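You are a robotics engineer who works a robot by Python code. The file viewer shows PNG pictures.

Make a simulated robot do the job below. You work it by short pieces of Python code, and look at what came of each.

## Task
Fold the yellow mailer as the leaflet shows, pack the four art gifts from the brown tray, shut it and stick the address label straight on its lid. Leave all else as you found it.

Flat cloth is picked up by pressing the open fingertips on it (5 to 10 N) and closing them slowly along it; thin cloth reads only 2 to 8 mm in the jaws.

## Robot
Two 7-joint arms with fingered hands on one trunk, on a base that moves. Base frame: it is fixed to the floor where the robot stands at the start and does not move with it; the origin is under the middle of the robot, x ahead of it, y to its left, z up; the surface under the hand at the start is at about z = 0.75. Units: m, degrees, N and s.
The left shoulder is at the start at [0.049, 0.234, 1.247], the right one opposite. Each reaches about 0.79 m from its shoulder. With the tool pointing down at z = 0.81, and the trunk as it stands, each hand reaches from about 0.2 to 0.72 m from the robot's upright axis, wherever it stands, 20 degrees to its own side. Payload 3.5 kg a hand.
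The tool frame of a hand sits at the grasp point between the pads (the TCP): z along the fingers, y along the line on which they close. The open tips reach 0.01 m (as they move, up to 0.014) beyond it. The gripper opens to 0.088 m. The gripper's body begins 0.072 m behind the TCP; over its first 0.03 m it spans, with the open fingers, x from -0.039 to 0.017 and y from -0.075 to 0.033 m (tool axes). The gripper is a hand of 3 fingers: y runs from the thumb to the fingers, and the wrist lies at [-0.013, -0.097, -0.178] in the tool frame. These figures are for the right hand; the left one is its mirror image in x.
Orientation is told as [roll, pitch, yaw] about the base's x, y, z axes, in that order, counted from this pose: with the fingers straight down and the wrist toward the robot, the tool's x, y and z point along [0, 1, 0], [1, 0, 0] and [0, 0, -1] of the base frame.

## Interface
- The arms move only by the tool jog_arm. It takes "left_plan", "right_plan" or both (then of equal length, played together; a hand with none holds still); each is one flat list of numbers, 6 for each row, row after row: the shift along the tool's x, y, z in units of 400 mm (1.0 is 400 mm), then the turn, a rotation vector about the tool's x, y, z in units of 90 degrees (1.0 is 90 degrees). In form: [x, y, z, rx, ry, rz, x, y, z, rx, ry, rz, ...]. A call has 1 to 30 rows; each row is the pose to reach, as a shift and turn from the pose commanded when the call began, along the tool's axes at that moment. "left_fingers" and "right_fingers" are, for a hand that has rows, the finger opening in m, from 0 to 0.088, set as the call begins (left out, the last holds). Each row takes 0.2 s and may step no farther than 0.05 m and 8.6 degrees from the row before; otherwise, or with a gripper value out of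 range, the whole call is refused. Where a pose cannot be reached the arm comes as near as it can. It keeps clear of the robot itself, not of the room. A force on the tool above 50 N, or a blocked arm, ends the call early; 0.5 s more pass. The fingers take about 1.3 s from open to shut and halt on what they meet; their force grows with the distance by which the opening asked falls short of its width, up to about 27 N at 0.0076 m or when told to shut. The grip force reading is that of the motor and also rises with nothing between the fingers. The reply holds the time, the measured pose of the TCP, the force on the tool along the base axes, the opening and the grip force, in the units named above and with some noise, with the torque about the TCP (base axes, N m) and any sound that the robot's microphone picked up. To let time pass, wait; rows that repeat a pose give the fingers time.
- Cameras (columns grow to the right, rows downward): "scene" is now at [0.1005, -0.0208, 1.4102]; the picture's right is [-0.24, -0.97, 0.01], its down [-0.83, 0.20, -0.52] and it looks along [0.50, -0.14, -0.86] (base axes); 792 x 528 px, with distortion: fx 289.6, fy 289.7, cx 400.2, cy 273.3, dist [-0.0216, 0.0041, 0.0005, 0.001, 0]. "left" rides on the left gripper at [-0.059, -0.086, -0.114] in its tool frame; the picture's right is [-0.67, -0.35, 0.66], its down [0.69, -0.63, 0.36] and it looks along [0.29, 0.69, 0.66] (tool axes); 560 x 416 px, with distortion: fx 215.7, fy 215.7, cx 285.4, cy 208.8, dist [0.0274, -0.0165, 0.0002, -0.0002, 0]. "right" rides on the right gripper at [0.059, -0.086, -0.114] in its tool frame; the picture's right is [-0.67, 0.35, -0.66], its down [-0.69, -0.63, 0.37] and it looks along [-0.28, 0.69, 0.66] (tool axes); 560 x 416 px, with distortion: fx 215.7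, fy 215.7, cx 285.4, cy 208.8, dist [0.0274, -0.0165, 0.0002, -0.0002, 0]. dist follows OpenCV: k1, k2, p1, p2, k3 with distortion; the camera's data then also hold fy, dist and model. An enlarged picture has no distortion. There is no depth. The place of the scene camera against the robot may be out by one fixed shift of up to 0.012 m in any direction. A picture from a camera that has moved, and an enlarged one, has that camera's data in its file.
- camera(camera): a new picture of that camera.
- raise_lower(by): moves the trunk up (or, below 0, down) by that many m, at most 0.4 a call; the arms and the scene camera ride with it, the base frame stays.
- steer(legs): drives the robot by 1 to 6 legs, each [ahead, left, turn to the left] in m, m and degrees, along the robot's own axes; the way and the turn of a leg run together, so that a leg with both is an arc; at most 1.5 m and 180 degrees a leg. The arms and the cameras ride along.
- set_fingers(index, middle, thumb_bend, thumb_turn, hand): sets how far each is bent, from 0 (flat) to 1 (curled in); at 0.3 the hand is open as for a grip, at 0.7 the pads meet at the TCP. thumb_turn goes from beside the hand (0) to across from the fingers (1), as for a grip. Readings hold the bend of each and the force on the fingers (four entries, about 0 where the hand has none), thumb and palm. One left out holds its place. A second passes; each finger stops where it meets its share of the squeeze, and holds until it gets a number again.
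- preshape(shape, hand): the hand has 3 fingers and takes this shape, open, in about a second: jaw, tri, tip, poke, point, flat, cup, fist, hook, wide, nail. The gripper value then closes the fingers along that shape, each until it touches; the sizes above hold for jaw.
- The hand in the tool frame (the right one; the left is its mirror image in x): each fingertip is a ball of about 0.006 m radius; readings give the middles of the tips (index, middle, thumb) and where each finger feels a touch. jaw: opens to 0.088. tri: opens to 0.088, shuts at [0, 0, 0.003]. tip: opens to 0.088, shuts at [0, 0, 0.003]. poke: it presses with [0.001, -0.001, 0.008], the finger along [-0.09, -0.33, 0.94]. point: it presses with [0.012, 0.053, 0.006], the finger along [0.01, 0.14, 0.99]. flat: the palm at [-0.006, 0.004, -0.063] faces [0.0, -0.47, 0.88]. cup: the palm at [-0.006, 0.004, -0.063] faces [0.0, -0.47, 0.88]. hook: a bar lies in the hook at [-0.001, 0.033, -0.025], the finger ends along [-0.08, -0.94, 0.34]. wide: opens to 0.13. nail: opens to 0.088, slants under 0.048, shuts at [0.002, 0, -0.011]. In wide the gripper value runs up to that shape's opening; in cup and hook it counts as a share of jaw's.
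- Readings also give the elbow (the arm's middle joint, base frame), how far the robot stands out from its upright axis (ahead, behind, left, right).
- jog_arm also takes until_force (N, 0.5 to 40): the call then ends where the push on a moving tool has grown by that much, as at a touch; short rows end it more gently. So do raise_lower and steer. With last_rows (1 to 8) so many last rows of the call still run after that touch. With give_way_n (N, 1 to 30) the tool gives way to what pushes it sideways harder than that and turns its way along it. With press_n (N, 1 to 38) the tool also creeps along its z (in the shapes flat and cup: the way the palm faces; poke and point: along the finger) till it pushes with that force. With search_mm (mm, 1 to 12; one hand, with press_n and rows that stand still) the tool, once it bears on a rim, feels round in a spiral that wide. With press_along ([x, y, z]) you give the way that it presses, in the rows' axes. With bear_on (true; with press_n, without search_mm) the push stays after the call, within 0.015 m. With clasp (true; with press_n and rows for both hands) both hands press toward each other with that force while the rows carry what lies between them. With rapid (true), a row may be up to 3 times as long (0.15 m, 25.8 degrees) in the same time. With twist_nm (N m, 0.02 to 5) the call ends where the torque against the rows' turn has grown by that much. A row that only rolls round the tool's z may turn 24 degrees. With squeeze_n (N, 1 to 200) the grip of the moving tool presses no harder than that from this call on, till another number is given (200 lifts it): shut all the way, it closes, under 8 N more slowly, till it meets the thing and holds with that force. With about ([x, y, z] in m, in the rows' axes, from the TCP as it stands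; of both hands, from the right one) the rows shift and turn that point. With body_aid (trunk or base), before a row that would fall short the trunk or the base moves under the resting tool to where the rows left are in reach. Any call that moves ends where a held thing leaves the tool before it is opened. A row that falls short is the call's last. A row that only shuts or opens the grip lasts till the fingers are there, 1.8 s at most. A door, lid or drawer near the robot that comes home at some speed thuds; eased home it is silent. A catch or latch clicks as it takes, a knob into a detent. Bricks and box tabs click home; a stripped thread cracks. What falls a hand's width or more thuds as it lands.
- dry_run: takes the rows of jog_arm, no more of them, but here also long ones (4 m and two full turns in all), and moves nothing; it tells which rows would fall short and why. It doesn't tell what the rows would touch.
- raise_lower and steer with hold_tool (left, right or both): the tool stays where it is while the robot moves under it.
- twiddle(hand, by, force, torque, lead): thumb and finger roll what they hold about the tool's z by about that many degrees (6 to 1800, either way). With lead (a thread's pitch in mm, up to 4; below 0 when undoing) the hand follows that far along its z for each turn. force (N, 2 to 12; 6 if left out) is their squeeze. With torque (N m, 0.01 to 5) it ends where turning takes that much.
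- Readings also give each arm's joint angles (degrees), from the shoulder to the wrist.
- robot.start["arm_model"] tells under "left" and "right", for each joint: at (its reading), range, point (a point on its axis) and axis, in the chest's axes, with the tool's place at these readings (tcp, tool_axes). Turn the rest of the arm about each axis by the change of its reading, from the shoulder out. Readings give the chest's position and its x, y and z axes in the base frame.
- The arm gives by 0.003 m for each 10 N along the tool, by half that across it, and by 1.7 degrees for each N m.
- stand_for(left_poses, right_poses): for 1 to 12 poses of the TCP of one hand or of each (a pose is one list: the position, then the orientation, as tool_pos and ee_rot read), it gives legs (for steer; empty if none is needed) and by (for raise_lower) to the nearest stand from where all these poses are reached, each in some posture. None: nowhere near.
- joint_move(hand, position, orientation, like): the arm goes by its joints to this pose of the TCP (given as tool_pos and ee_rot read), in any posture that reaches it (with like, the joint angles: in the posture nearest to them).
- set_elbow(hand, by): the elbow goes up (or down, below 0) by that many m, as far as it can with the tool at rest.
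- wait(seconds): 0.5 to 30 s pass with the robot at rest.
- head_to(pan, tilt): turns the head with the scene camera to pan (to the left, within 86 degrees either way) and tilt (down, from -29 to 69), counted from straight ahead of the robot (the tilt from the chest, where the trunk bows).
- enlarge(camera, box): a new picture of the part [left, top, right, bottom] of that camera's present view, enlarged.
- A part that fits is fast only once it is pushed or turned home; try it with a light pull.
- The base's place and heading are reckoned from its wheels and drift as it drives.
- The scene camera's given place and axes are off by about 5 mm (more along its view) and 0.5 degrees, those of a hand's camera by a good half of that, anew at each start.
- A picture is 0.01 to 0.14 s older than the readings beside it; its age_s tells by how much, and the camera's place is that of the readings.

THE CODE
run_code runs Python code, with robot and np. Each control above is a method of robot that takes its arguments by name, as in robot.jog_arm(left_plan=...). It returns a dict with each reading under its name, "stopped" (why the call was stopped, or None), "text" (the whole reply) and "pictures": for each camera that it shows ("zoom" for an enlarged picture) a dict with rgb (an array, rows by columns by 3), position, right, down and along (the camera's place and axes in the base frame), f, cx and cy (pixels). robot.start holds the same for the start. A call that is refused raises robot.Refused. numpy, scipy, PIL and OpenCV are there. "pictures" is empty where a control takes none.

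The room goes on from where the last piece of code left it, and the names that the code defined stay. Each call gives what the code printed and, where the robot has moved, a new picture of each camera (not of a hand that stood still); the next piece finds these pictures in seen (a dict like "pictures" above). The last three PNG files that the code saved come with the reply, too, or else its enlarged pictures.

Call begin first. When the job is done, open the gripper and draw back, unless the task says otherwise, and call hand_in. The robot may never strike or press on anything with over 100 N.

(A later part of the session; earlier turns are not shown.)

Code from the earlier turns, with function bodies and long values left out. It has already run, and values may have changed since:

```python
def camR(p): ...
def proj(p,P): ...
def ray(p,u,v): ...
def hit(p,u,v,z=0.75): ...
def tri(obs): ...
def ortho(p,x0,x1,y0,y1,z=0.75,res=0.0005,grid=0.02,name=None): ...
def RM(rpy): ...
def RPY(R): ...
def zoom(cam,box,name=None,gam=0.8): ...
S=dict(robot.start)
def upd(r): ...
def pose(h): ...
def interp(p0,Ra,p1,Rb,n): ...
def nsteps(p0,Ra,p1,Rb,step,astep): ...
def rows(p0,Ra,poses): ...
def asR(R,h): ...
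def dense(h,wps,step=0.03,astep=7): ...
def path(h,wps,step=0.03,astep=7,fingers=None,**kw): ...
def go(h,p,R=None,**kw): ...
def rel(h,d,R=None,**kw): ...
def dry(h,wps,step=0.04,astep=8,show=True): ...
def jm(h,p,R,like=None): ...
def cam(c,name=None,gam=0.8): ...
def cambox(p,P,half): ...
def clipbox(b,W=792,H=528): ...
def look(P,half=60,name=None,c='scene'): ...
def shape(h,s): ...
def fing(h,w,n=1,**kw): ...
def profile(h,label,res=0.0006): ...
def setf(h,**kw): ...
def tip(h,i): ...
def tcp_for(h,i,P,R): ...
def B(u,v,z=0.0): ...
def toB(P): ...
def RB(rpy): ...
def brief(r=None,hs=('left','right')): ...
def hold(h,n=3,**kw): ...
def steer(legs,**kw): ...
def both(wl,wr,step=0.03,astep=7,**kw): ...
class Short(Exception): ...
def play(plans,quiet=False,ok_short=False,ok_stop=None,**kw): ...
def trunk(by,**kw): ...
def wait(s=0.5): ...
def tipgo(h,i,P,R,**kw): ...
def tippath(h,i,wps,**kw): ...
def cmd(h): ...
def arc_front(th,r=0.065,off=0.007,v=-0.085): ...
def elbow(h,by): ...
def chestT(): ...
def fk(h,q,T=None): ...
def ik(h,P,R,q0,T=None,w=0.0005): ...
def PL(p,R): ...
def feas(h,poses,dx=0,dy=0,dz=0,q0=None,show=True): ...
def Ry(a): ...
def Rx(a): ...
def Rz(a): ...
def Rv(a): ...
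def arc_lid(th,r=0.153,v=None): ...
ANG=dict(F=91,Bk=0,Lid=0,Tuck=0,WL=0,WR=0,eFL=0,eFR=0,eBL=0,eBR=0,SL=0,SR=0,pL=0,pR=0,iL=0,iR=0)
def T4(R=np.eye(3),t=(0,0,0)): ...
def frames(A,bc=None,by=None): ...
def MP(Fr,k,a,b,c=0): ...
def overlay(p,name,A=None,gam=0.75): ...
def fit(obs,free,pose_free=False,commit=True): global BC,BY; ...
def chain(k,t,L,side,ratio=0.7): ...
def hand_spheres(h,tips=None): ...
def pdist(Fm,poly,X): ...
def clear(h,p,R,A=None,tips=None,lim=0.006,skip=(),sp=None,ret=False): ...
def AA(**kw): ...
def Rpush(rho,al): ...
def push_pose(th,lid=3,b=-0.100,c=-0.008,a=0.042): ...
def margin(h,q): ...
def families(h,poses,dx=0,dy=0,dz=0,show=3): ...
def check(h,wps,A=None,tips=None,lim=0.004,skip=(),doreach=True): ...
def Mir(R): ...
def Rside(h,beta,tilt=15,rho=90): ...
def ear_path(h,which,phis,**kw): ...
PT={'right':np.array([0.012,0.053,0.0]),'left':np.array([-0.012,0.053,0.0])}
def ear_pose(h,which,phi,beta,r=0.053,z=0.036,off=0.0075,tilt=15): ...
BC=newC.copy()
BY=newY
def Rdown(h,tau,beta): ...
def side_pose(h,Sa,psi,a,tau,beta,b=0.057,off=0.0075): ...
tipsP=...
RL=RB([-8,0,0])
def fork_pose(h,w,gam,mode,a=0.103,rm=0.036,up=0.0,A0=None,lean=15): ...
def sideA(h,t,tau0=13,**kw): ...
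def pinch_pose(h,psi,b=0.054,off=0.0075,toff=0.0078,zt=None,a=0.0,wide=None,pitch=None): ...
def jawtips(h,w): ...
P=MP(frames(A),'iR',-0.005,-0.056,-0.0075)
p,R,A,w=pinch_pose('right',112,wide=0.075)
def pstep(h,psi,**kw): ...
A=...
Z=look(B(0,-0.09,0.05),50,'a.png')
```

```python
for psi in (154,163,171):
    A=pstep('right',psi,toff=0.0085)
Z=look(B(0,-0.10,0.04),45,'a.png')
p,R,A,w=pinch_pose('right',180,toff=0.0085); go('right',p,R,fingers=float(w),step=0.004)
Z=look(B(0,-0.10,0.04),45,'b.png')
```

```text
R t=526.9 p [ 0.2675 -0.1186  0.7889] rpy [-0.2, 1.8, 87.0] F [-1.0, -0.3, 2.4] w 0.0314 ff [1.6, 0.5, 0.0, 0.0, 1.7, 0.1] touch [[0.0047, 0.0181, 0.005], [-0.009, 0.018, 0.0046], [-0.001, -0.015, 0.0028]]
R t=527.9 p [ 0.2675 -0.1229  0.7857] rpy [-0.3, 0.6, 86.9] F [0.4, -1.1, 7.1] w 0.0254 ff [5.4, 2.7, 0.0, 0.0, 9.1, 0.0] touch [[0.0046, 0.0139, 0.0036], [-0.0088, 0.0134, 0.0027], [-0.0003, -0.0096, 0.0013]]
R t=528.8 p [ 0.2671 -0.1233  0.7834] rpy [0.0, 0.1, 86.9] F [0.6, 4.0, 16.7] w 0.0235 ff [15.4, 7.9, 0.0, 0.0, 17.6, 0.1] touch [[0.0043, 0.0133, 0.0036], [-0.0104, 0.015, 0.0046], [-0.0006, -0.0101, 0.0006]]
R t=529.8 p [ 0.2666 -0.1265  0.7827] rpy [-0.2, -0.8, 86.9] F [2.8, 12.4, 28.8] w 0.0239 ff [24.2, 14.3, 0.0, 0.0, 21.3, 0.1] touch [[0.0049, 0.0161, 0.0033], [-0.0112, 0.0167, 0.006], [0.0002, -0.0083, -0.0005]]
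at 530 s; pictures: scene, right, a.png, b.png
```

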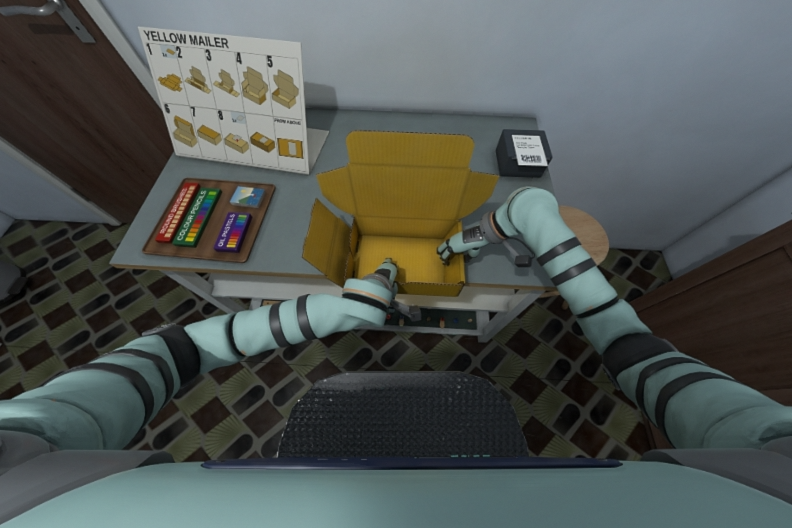

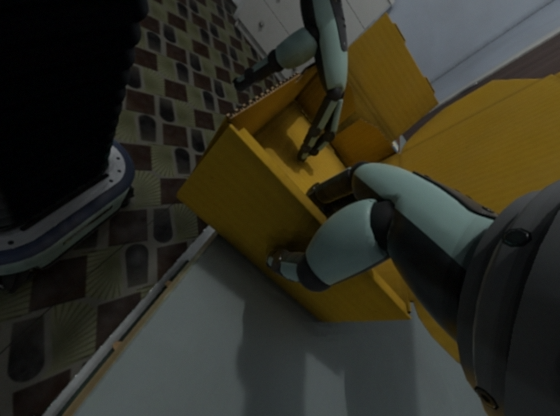

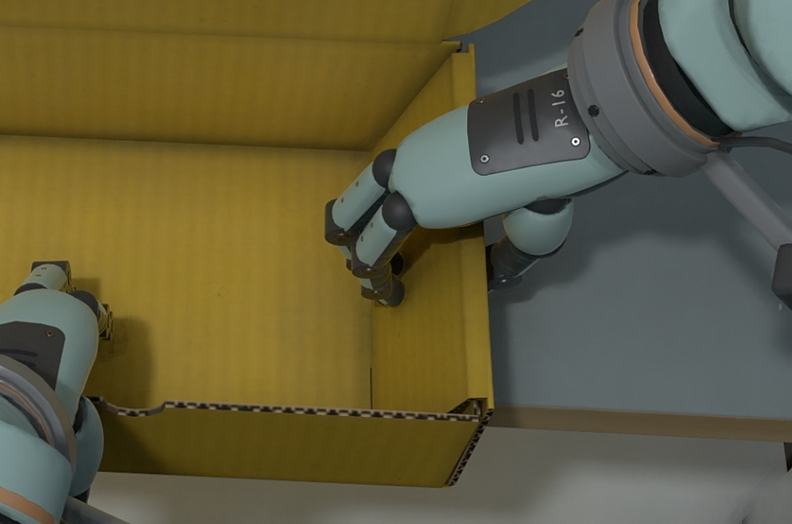

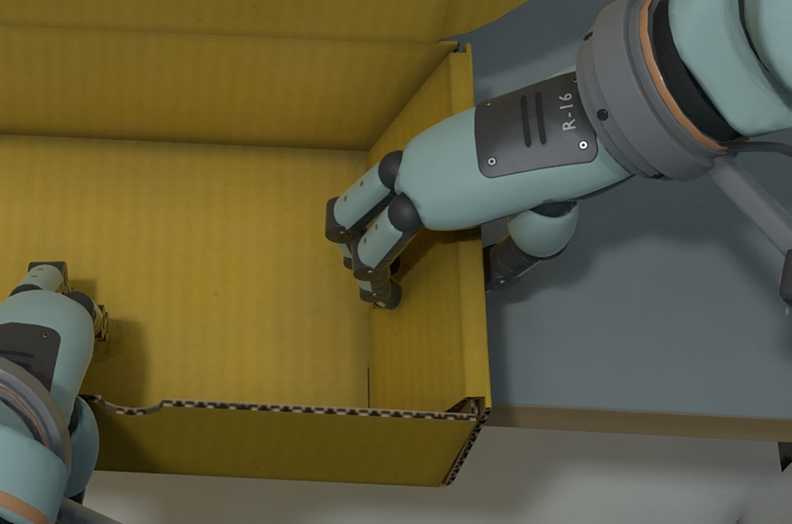

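```python
USECMD=True
for i in range(4):
    rel('right',[0,0.0008,0.002],step=0.002)
    print(toB(tip('right',0)),toB(tip('right',2)))
    if S['right_force'][2]<1: break
Z=look(B(0,-0.10,0.04),45,'a.png')
zoom('right',[150,100,430,340],'b.png',0.6);
```

```text
R t=530.4 p [ 0.2664 -0.1267  0.7829] rpy [-0.1, -0.8, 86.8] F [3.5, 10.8, 24.5] w 0.024 ff [23.7, 13.0, 0.1, 0.1, 21.0, 0.0] touch [[0.0051, 0.0167, 0.0036], [-0.0109, 0.0168, 0.0053], [-0.0001, -0.0074, 0.0]]
[-0.0076 -0.0973  0.0305] [-0.0029 -0.1271  0.0327]
R t=531.0 p [ 0.2667 -0.1267  0.7831] rpy [0.0, -0.6, 86.9] F [0.0, 9.5, 19.5] w 0.0239 ff [22.8, 11.5, 0.1, 0.1, 20.9, 0.0] touch [[0.0049, 0.0163, 0.0038], [-0.0108, 0.0177, 0.0054], [-0.0001, -0.0069, -0.0005]]
[-0.0074 -0.0973  0.0306] [-0.0026 -0.1271  0.0329]
R t=531.8 p [ 0.2685 -0.1258  0.7826] rpy [0.1, -0.4, 86.9] F [1.8, 8.5, 15.2] w 0.0237 ff [21.7, 10.5, 0.1, 0.0, 20.6, 0.0] touch [[0.0051, 0.0165, 0.0046], [-0.0104, 0.0171, 0.0046], [-0.0001, -0.007, 0.0001]]
[-0.0056 -0.0963  0.03  ] [-0.0009 -0.1261  0.0324]
R t=532.7 p [ 0.2684 -0.1257  0.7828] rpy [0.1, -0.2, 87.0] F [2.1, 7.9, 13.6] w 0.0229 ff [19.9, 10.0, 0.0, 0.1, 20.6, 0.0] touch [[0.0047, 0.0155, 0.0037], [-0.0109, 0.0169, 0.0049], [0.0, -0.0064, -0.0004]]
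[-0.0058 -0.0962  0.0302] [-0.0009 -0.126   0.0327]
at 533 s; pictures: scene, a.png, b.png
```

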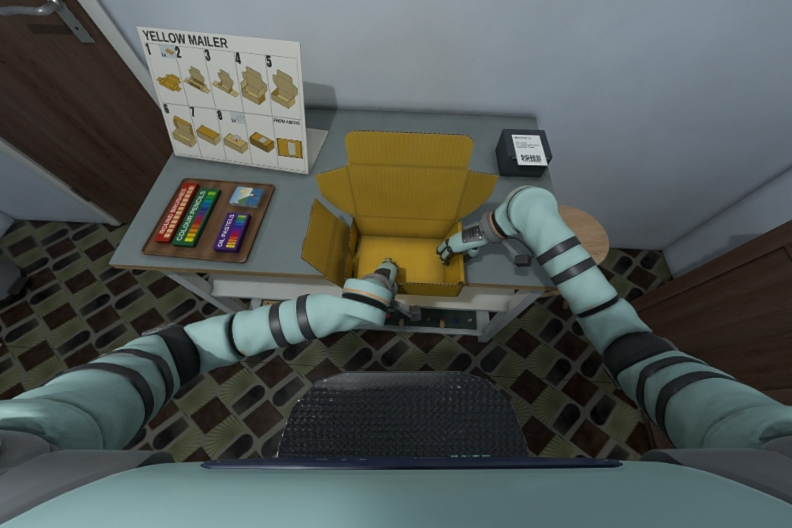

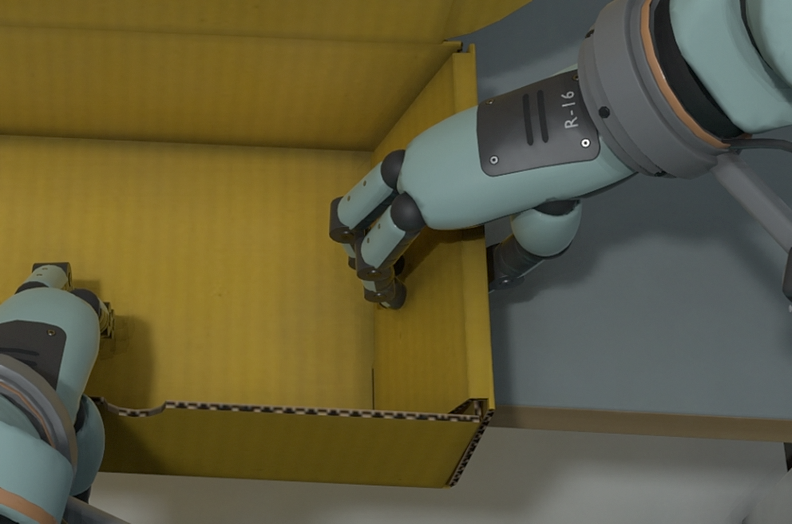

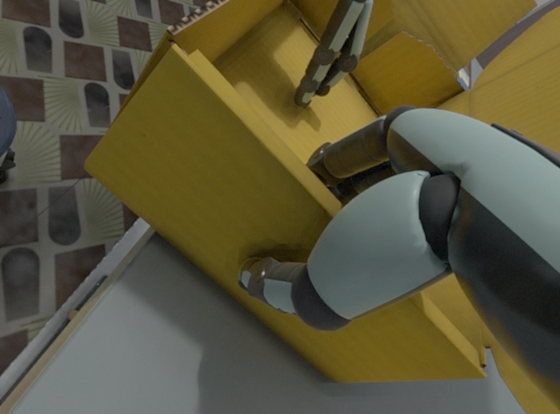

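```python
for i in range(6):
    rel('right',[0,0.0008 if S['right_force'][1]>3 else 0,0.0018],step=0.002)
    print(toB(tip('right',0)),toB(tip('right',2)))
    if S['right_force'][2]<1: break
Z=look(B(0,-0.10,0.04),45,'a.png')
zoom('right',[150,100,430,340],'b.png',0.6);
```

```text
R t=533.1 p [ 0.2685 -0.1258  0.783 ] rpy [0.2, -0.3, 86.8] F [1.7, 5.9, 8.6] w 0.0227 ff [18.7, 9.4, 0.0, 0.0, 19.7, 0.0] touch [[0.0054, 0.0158, 0.0043], [-0.011, 0.0169, 0.0052], [0.0, -0.007, 0.0003]]
[-0.0056 -0.0963  0.0304] [-0.0009 -0.1261  0.0328]
R t=533.8 p [ 0.2667 -0.1269  0.7842] rpy [0.3, -0.1, 86.9] F [1.8, 4.0, 4.5] w 0.0215 ff [16.5, 8.0, 0.0, 0.1, 19.0, 0.1] touch [[0.004, 0.0148, 0.0036], [-0.0103, 0.0154, 0.0043], [0.0003, -0.0062, -0.0003]]
[-0.0066 -0.1003  0.0316] [-0.0025 -0.1271  0.0342]
R t=534.5 p [ 0.2666 -0.1267  0.7843] rpy [0.2, 0.2, 86.9] F [2.2, 1.7, 1.0] w 0.0208 ff [15.0, 6.5, 0.1, 0.0, 19.6, 0.0] touch [[0.0051, 0.0133, 0.0033], [-0.0092, 0.013, 0.0034], [0.0005, -0.0072, -0.0008]]
[-0.0074 -0.101   0.0327] [-0.0018 -0.1284  0.0335]
R t=535.2 p [ 0.266  -0.1269  0.785 ] rpy [0.2, 0.3, 86.9] F [1.5, 2.2, -0.2] w 0.0199 ff [14.0, 5.6, 0.0, 0.0, 17.4, 0.1] touch [[0.0053, 0.0118, 0.0025], [-0.0102, 0.0126, 0.0036], [0.0, -0.007, 0.0001]]
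[-0.008  -0.1017  0.0331] [-0.0021 -0.1278  0.0353]
at 536 s; pictures: scene, right, a.png, b.png
```

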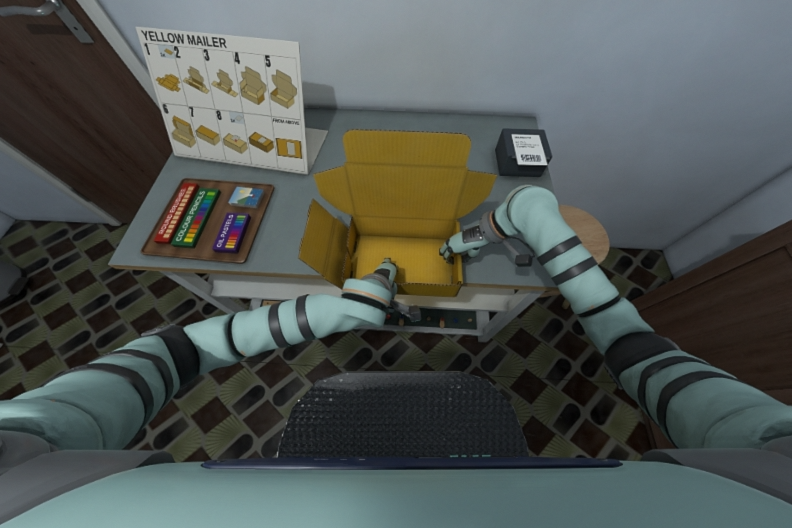

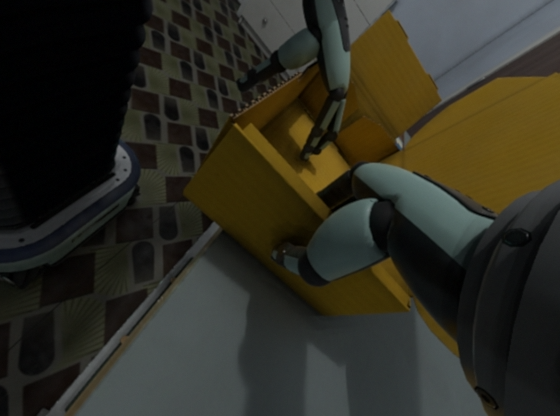

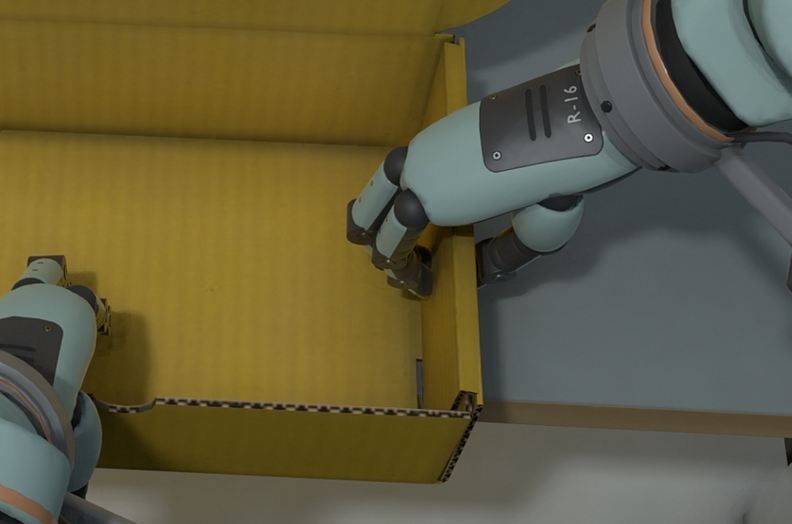

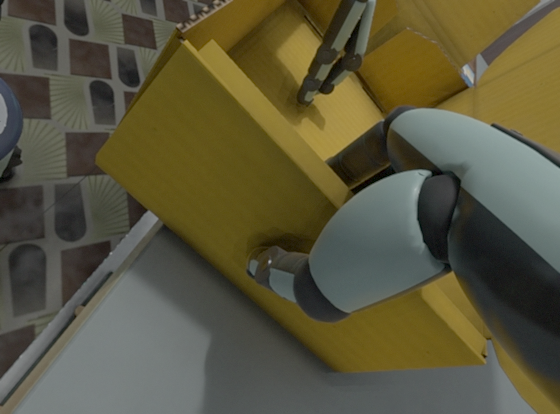

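```python
r=wait(0.5); brief(r); print([l for l in r['text'].split('\n') if 'sound' in l or 'click' in l])
USECMD=False
r=fing('right',0.035,n=2)
Z=look(B(0,-0.10,0.04),40,'a.png')
r=rel('right',[0,0,0.075],step=0.015)
zoom('right',[100,60,430,340],'b.png',0.6);
Z=look(B(0,-0.10,0.04),45,'c.png')
```

```text
>> heard: click, click
L t=536.8 p [0.2084 0.0171 0.7628] rpy [-7.8, -1.6, -2.9] F [0.8, 1.5, 14.1] w 0.0875 ff [0.1, 14.3, 0.0, 0.0, 0.0, 0.0] touch [None, [0.0145, 0.0521, 0.0098], None]
R t=536.8 p [ 0.268  -0.1288  0.7845] rpy [0.3, 0.5, 86.8] F [1.5, -3.0, -0.1] w 0.011 ff [5.5, 2.1, 0.0, 0.0, 10.2, 0.0] touch [[0.0043, 0.0062, 0.0029], [-0.0082, 0.0072, 0.0019], [0.0005, -0.0037, 0.0003]]
['heard: click, click']
  >> heard: click, click
R t=538.3 p [ 0.2641 -0.1274  0.7849] rpy [0.3, 0.7, 86.9] F [-0.6, -0.4, -0.4] w 0.0342 ff [0.0, 0.0, 0.1, 0.0, 0.0, 0.0] touch None
R t=539.7 p [ 0.2664 -0.1269  0.86  ] rpy [0.3, 0.7, 86.8] F [0.0, 0.0, 0.3] w 0.0342 ff [0.0, 0.0, 0.0, 0.0, 0.1, 0.0] touch None
at 540 s; pictures: scene, right, a.png, b.png, c.png
```

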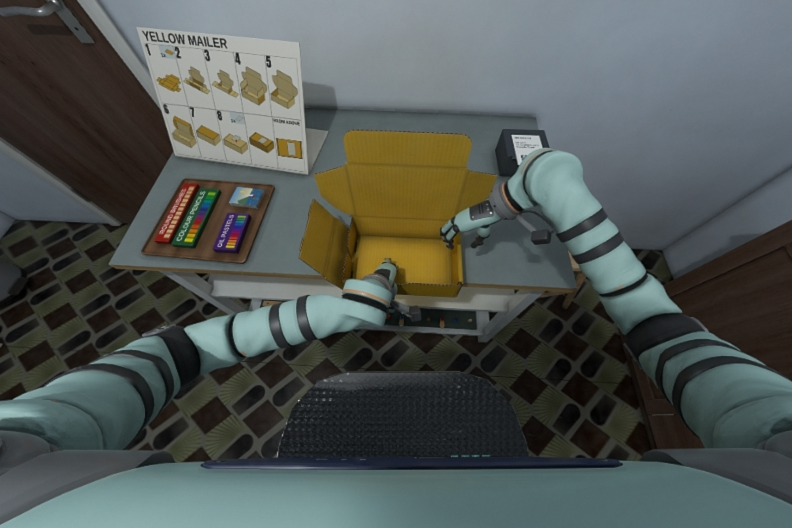

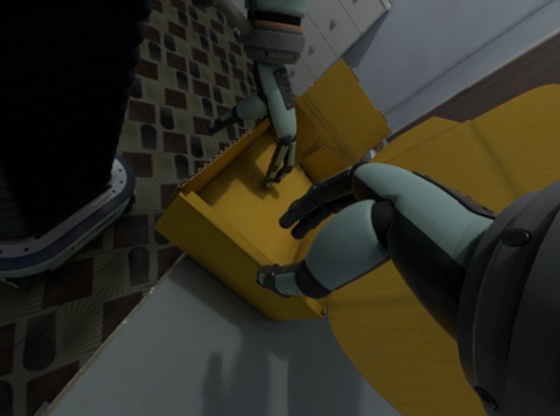

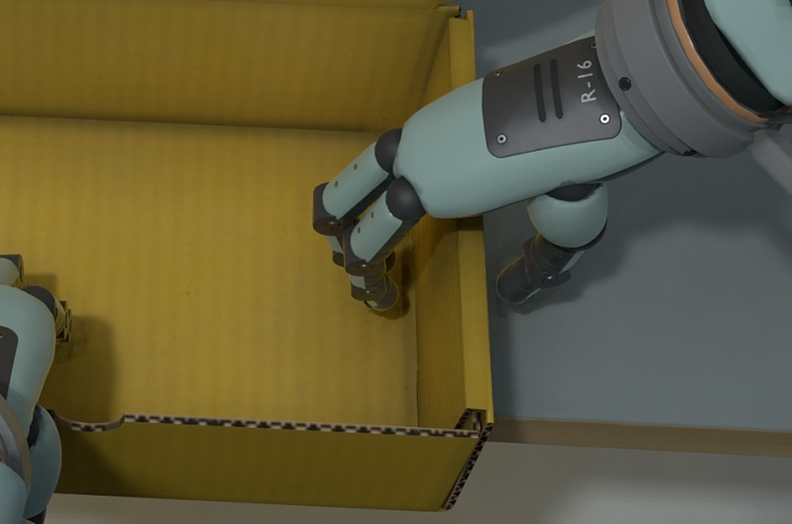

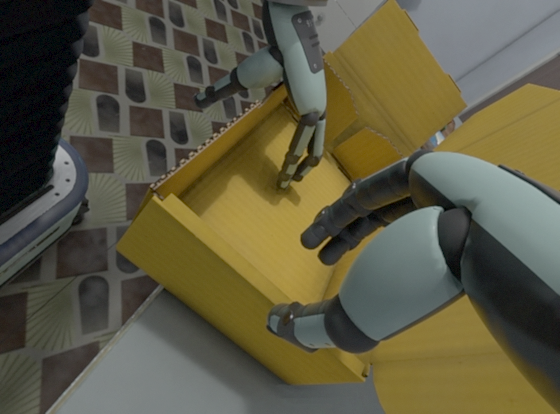

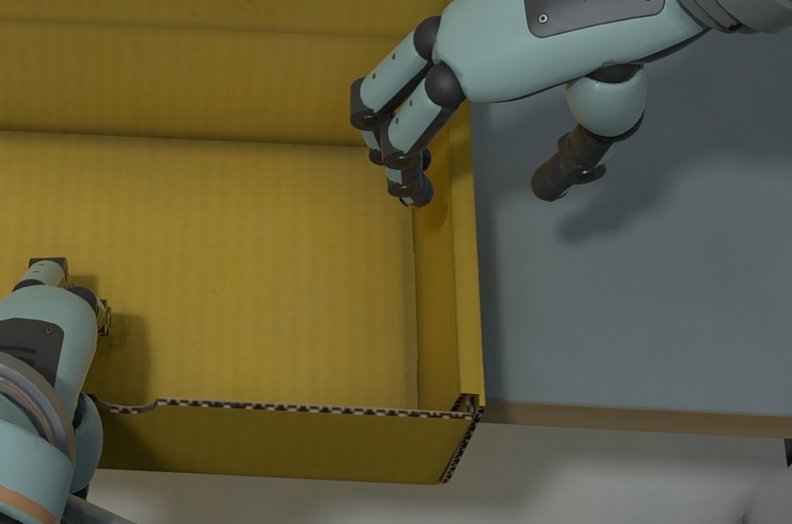

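```python
ANG.update(SR=90,pR=90,iR=90)
path('right',[(B(-0.02,-0.17,0.14),RB([0,0,60]))],quiet=True); fing('right',0.088,quiet=True)
wl=[(B(-0.072,0.025,0.11),RL),(B(-0.07,0.025,0.16),RL),(B(-0.06,0.06,0.20),RB([-5,0,-20])),(B(-0.06,0.20,0.22),RB([-5,0,-40])),(B(-0.08,0.33,0.20),RB([0,-20,-55]))]
t,ok=check('left',wl,skip=('base','table','F')); assert ok
path('left',wl,step=0.025,quiet=True)
shape('left','point')
Z=look(B(0.02,0,0.05),120,'b.png'); overlay(Z,'a.png');
```

```text
check left {} every row is in reach
point [0.27, 0.96, 1.0, 0.6] [[-0.0116, 0.0537, -0.0007], [0.0075, -0.0067, -0.0433], [-0.0158, 0.0269, -0.0228]] 0.0
at 549 s; pictures: scene, right, left, b.png, a.png
```

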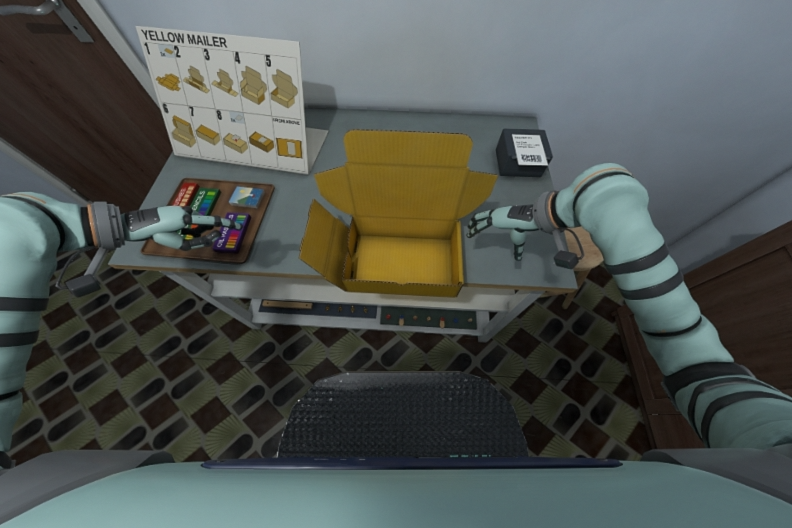

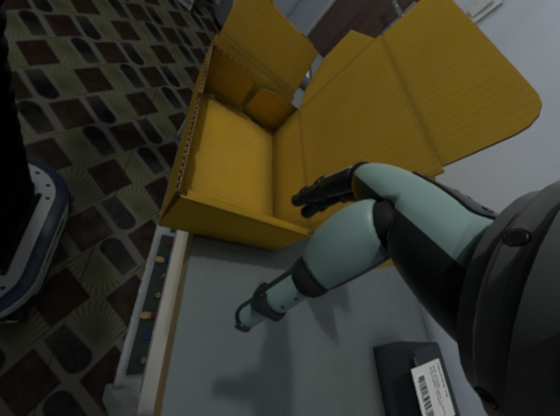

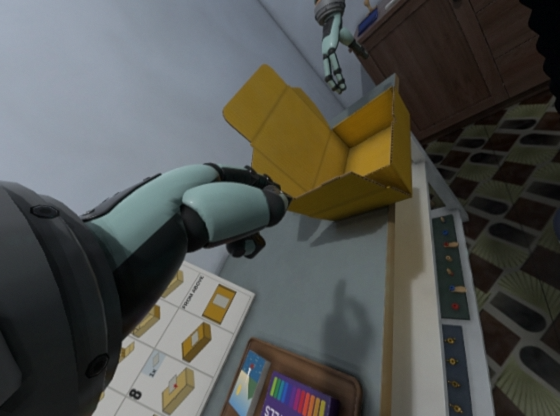

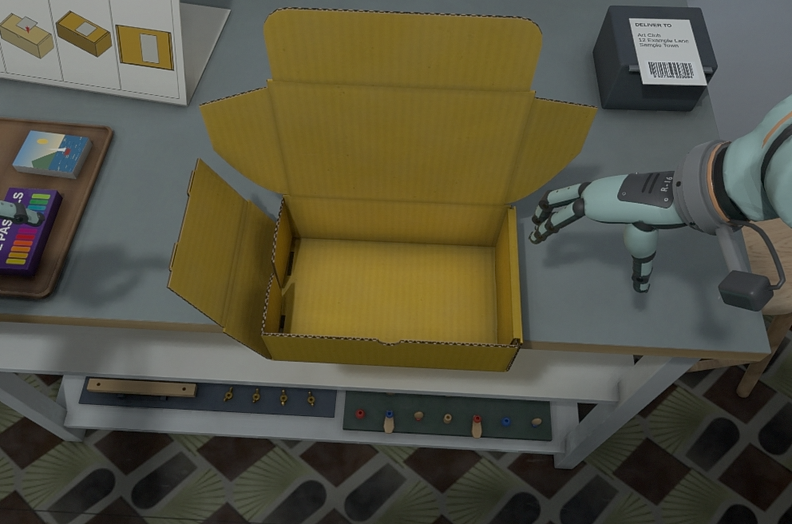

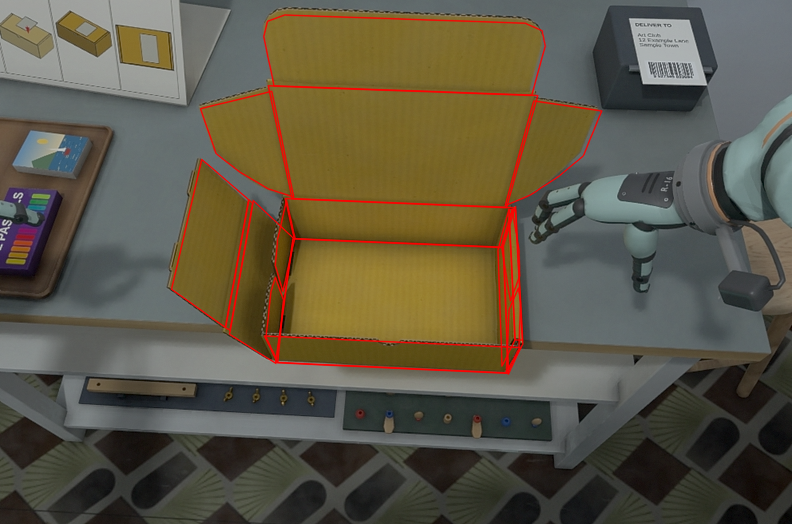

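```python
BC=BC+np.array([0.0015,0.002,0]); ANG.update(Bk=88.7,F=87)
RR=RB([8,0,0])
wr=[(B(-0.06,-0.08,0.135),RB([5,0,25])),(B(-0.070,-0.025,0.115),RR),(B(-0.070,-0.025,0.018),RR)]
t,ok=check('right',wr); assert ok
path('right',wr,step=0.025,quiet=True)
hold('right',8,press_n=14,bear_on=True)
p,R,A=sideA('left',55)
wl=[(p+[-0.02,0.07,0.08],R),(p+[0,0.02,0.0],R)]
t,ok=check('left',wl+[sideA('left',t)[:2] for t in (70,90,130,180)],tips=tipsP['left'],skip=('iL',)); assert ok
path('left',wl,step=0.02)
```

```text
check right {} every row is in reach
R t=555.2 p [ 0.2041 -0.0296  0.762 ] rpy [7.5, -1.5, -3.4] F [-2.9, -2.5, 14.2] w 0.0859 ff [0.0, 14.1, 0.0, 0.0, 0.1, 0.0] touch [None, [-0.0134, 0.0524, 0.0091], None]
check left {} every row is in reach
L t=558.1 p [0.2554 0.2439 0.8218] rpy [-0.6, -61.4, -68.9] F [-0.3, 1.1, 1.5] w 0.0805 ff [0.1, 0.1, 0.0, 0.0, 0.0, 0.1] touch None
at 558 s; pictures: scene, right, left
```

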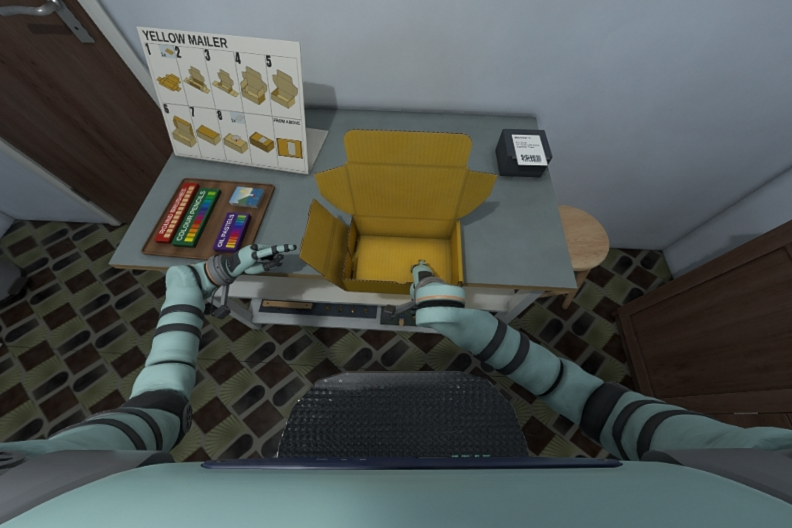

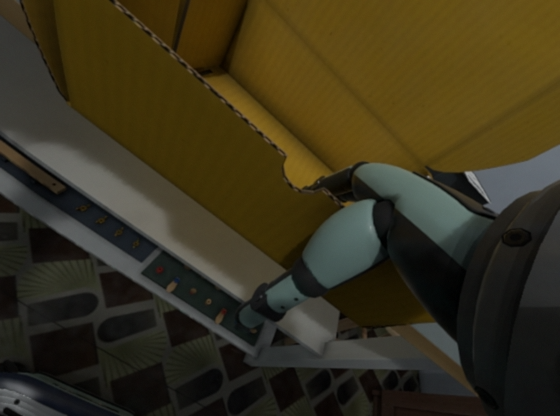

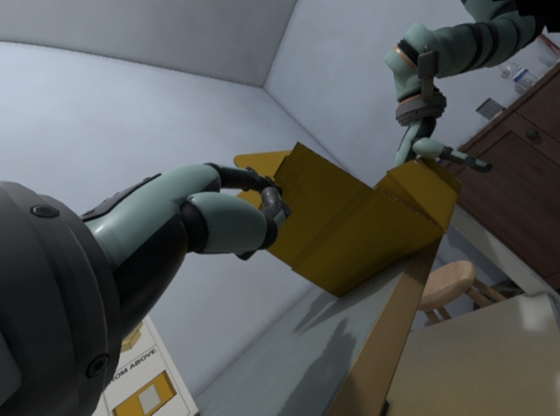

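```python
for ts in((56,62,68,74,80,85,90,96),):
    path('left',[sideA('left',t)[:2] for t in ts],step=0.008)
Z=look(B(0,0.11,0.08),55,'a.png')
for ts in((102,108,114,120,126,132),(138,144,150,156)):
    path('left',[sideA('left',t)[:2] for t in ts],step=0.007)
    print('   R',S['right_tool_pos'],S['right_force'])
A=AA(SL=90,pL=38,iL=38)
P=MP(frames(A),'iL',-0.005,0.056,-0.0075); R=Rdown('left',66,0)
path('left',[(P-R@PT['left'],R)],step=0.007,astep=3)
Z=look(B(0,0.09,0.07),55,'b.png'); overlay(Z,'c.png',A);
```

```text
L t=562.5 p [0.2639 0.1442 0.8496] rpy [0.3, -51.3, -85.0] F [-0.3, 0.5, -1.1] w 0.0 ff [1.2, 0.0, 0.0, 0.0, 0.0, 0.0] touch [[-0.0167, 0.0584, 0.004], None, None]
L t=564.2 p [0.2774 0.1191 0.8483] rpy [0.3, -33.2, -85.3] F [-1.5, 1.3, 2.1] w 0.0806 ff [1.6, 0.1, 0.1, 0.0, 0.0, 0.1] touch [[-0.0158, 0.0564, 0.0041], None, None]
   R [0.2042, -0.0301, 0.7619] [-3.1, -2.2, 13.5]
L t=565.5 p [0.2763 0.1096 0.8387] rpy [-0.1, -20.4, -84.9] F [-1.0, 0.3, 1.2] w 0.0806 ff [1.6, 0.1, 0.0, 0.0, 0.0, 0.1] touch [[-0.0117, 0.0535, 0.0038], None, None]
   R [0.2055, -0.029, 0.7633] [-2.7, -1.4, 13.0]
L t=567.7 p [0.2908 0.1108 0.8537] rpy [-0.2, -0.4, -92.7] F [-0.2, 0.0, 1.4] w 0.0806 ff [1.2, 0.1, 0.0, 0.1, 0.0, 0.0] touch [[-0.0083, 0.0587, 0.0039], None, None]
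at 568 s; pictures: scene, left, a.png, b.png, c.png
```

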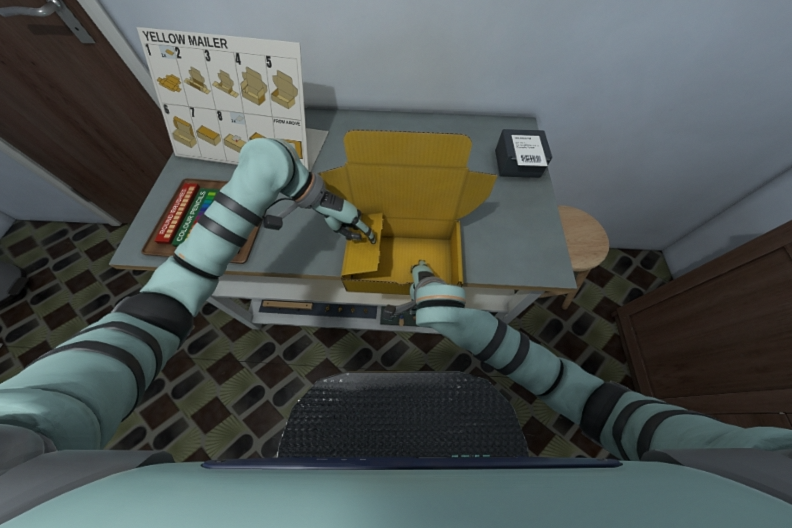

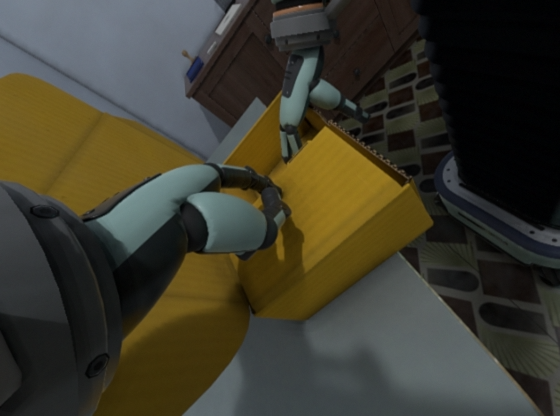

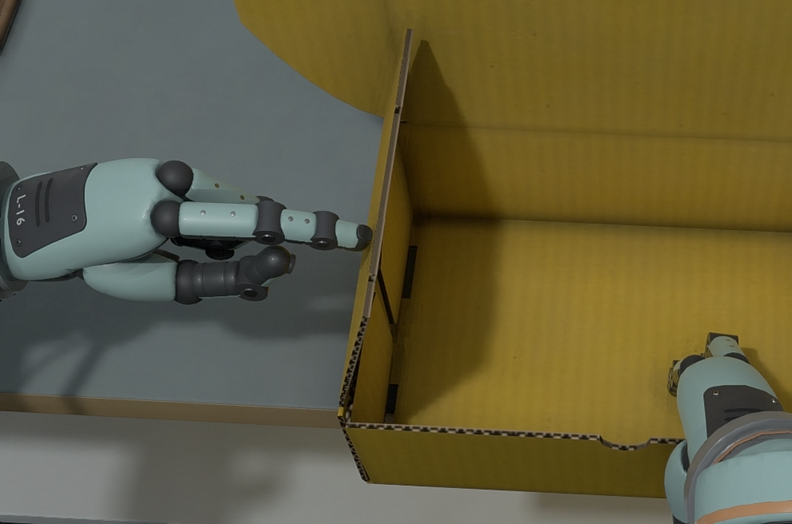

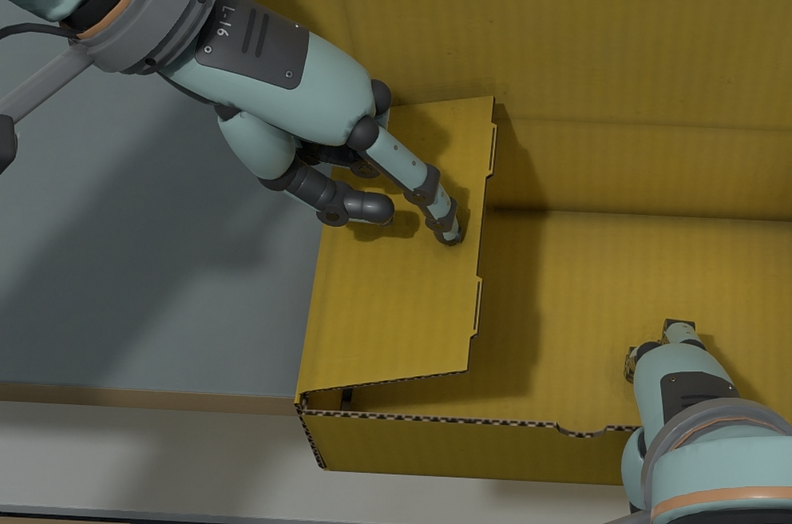

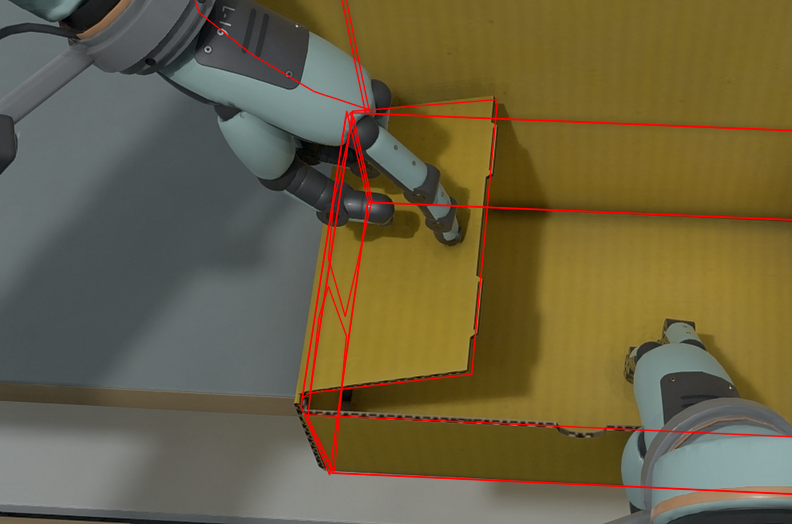

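```python
BC=BC+np.array([0.0,0.0015,0])
shape('left','jaw'); fing('left',0.088,squeeze_n=200)
path('left',[pinch_pose('left',ps_,wide=0.088)[:2] for ps_ in (80,86,92,100,108)],step=0.006)
A=pstep('left',112,wide=0.078)
A=pstep('left',117,wide=0.068)
A=pstep('left',122,wide=0.059)
for psi in (128,137,146):
    A=pstep('left',psi,toff=0.009)
Z=look(B(0,0.09,0.05),50,'a.png'); overlay(Z,'b.png',A);
```

```text
jaw [0.32, 0.36, 0.36, 0.97] [[-0.0046, 0.0469, 0.0027], [0.0093, 0.0447, 0.0042], [-0.0009, -0.046, 0.002]] 0.078
L t=569.7 p [0.2908 0.1108 0.8535] rpy [-0.2, -0.5, -92.7] F [-1.0, 0.0, 1.1] w 0.0816 ff [0.0, 1.1, 0.0, 0.0, 0.0, 0.0] touch [None, [0.0078, 0.0548, 0.009], None]
L t=572.5 p [0.2801 0.1068 0.8276] rpy [-0.3, 0.9, -93.3] F [0.2, -0.1, 3.0] w 0.0811 ff [0.6, 0.8, 0.0, 0.0, 0.0, 0.1] touch [[-0.0059, 0.046, 0.0085], [0.0106, 0.0533, 0.0095], None]
L t=573.8 p [0.2799 0.1043 0.8209] rpy [0.1, 1.3, -93.3] F [-0.3, 0.5, 1.2] w 0.0788 ff [1.5, 0.1, 0.1, 0.0, 0.0, 0.0] touch [[-0.005, 0.0404, 0.0089], None, None]
L t=574.7 p [0.2804 0.0976 0.8181] rpy [0.1, 2.2, -92.8] F [0.0, 0.4, 1.1] w 0.071 ff [1.3, 0.1, 0.0, 0.0, 0.1, 0.1] touch [[-0.0044, 0.0389, 0.0088], None, None]
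L t=575.4 p [0.2792 0.1    0.8146] rpy [0.0, 2.6, -92.8] F [0.3, -0.8, 1.3] w 0.0578 ff [1.2, 0.0, 0.0, 0.0, 0.0, 0.1] touch [[-0.0054, 0.0332, 0.0098], None, None]
L t=576.5 p [0.2797 0.0958 0.8082] rpy [0.1, 3.0, -93.2] F [0.7, 4.4, 2.9] w 0.0434 ff [1.8, 0.1, 0.0, 0.1, 5.4, 0.0] touch [[-0.0062, 0.0221, 0.0082], None, [-0.0004, -0.0243, 0.0037]]
L t=577.7 p [0.2805 0.0986 0.8028] rpy [0.1, 2.6, -92.8] F [1.6, 11.0, 8.1] w 0.035 ff [1.4, 1.2, 0.1, 0.0, 11.9, 0.0] touch [[-0.0046, 0.016, 0.0055], [0.0119, 0.0187, 0.0077], [0.0004, -0.0207, 0.0013]]
L t=578.6 p [0.2793 0.094  0.792 ] rpy [-0.1, 1.7, -92.9] F [-1.0, 0.9, 3.7] w 0.0406 ff [1.5, 0.8, 0.0, 0.0, 1.9, 0.1] touch [[-0.0051, 0.0194, 0.006], [0.0117, 0.0211, 0.0077], [0.0011, -0.0251, 0.0023]]
at 579 s; pictures: scene, left, a.png, b.png
```

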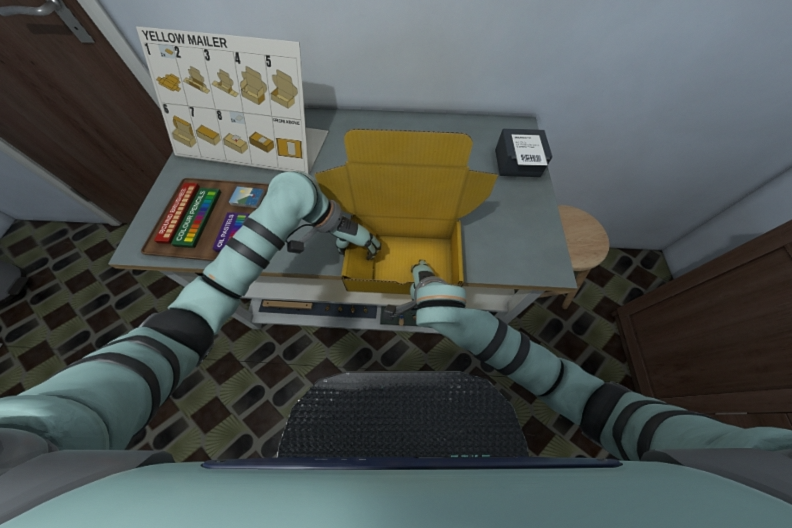

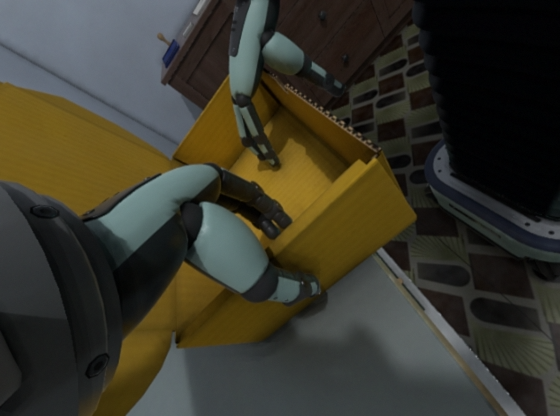

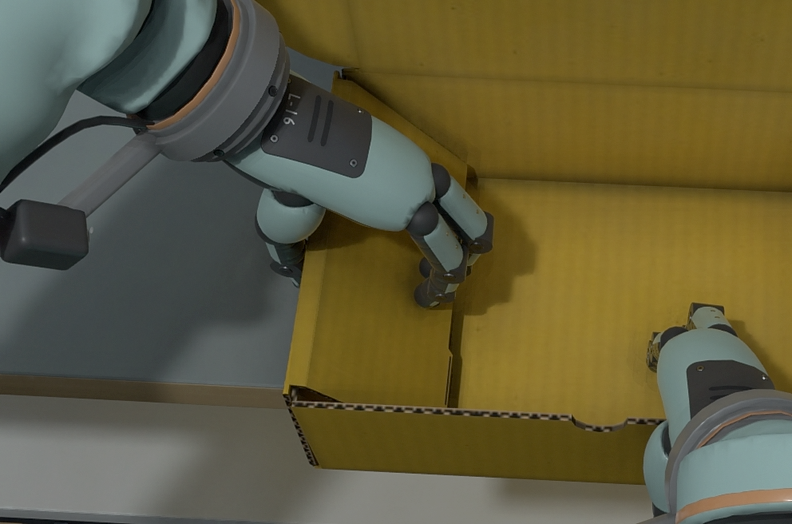

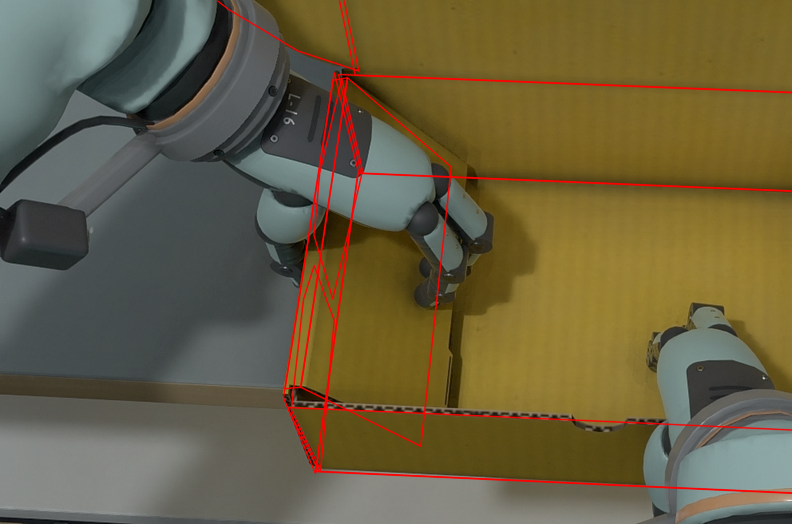

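```python
BC=BC+np.array([0.0,-0.001,0])
A=pstep('left',154,toff=0.009)
p,R,A,w=pinch_pose('left',162,toff=0.009); p[2]=max(p[2],0.7865)
go('left',p,R,fingers=float(w),step=0.006)
Z=look(B(0,0.10,0.04),45,'a.png')
def relieve(h,n=6,fz=0.8):
    for i in range(n):
        F=np.array(S[h+'_force'])
        if F[2]<fz and abs(F[1])<3: break
        rel(h,[0,np.clip(F[1]*0.00025,-0.0015,0.0015),np.clip(F[2]*0.0004,0.0,0.002)+0.0004],step=0.003)
USECMD=True
relieve('left')
print(toB(tip('left',0)),toB(tip('left',2)))
```

```text
L t=579.5 p [0.2797 0.1036 0.7882] rpy [-0.1, 1.3, -93.0] F [0.7, 5.2, 6.3] w 0.0272 ff [2.1, 0.0, 0.0, 0.0, 6.8, 0.0] touch [[-0.0048, 0.0089, 0.0026], None, [-0.0004, -0.0149, 0.0013]]
L t=580.6 p [0.281  0.1059 0.7845] rpy [-0.2, 1.4, -93.0] F [-0.8, 2.5, 0.8] w 0.0267 ff [3.2, 0.6, 0.1, 0.0, 6.4, 0.1] touch [[-0.0053, 0.0122, 0.0043], [0.0089, 0.0114, 0.0047], [0.0001, -0.0142, 0.002]]
L t=582.0 p [0.2814 0.1054 0.784 ] rpy [-0.1, 1.2, -93.0] F [0.0, -1.9, 1.9] w 0.028 ff [0.9, 0.9, 0.0, 0.1, 0.2, 0.1] touch [[-0.0059, 0.0137, 0.005], [0.0089, 0.0135, 0.0045], None]
L t=582.9 p [0.2806 0.1065 0.7857] rpy [-0.1, 1.2, -93.0] F [-0.8, -1.3, 0.1] w 0.0264 ff [0.7, 0.5, 0.0, 0.0, 0.1, 0.0] touch [[-0.0044, 0.0146, 0.0055], [0.0091, 0.014, 0.0047], None]
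[-0.0074  0.0962  0.0328] [-0.0014  0.1352  0.0347]
at 583 s; pictures: scene, left, a.png
```

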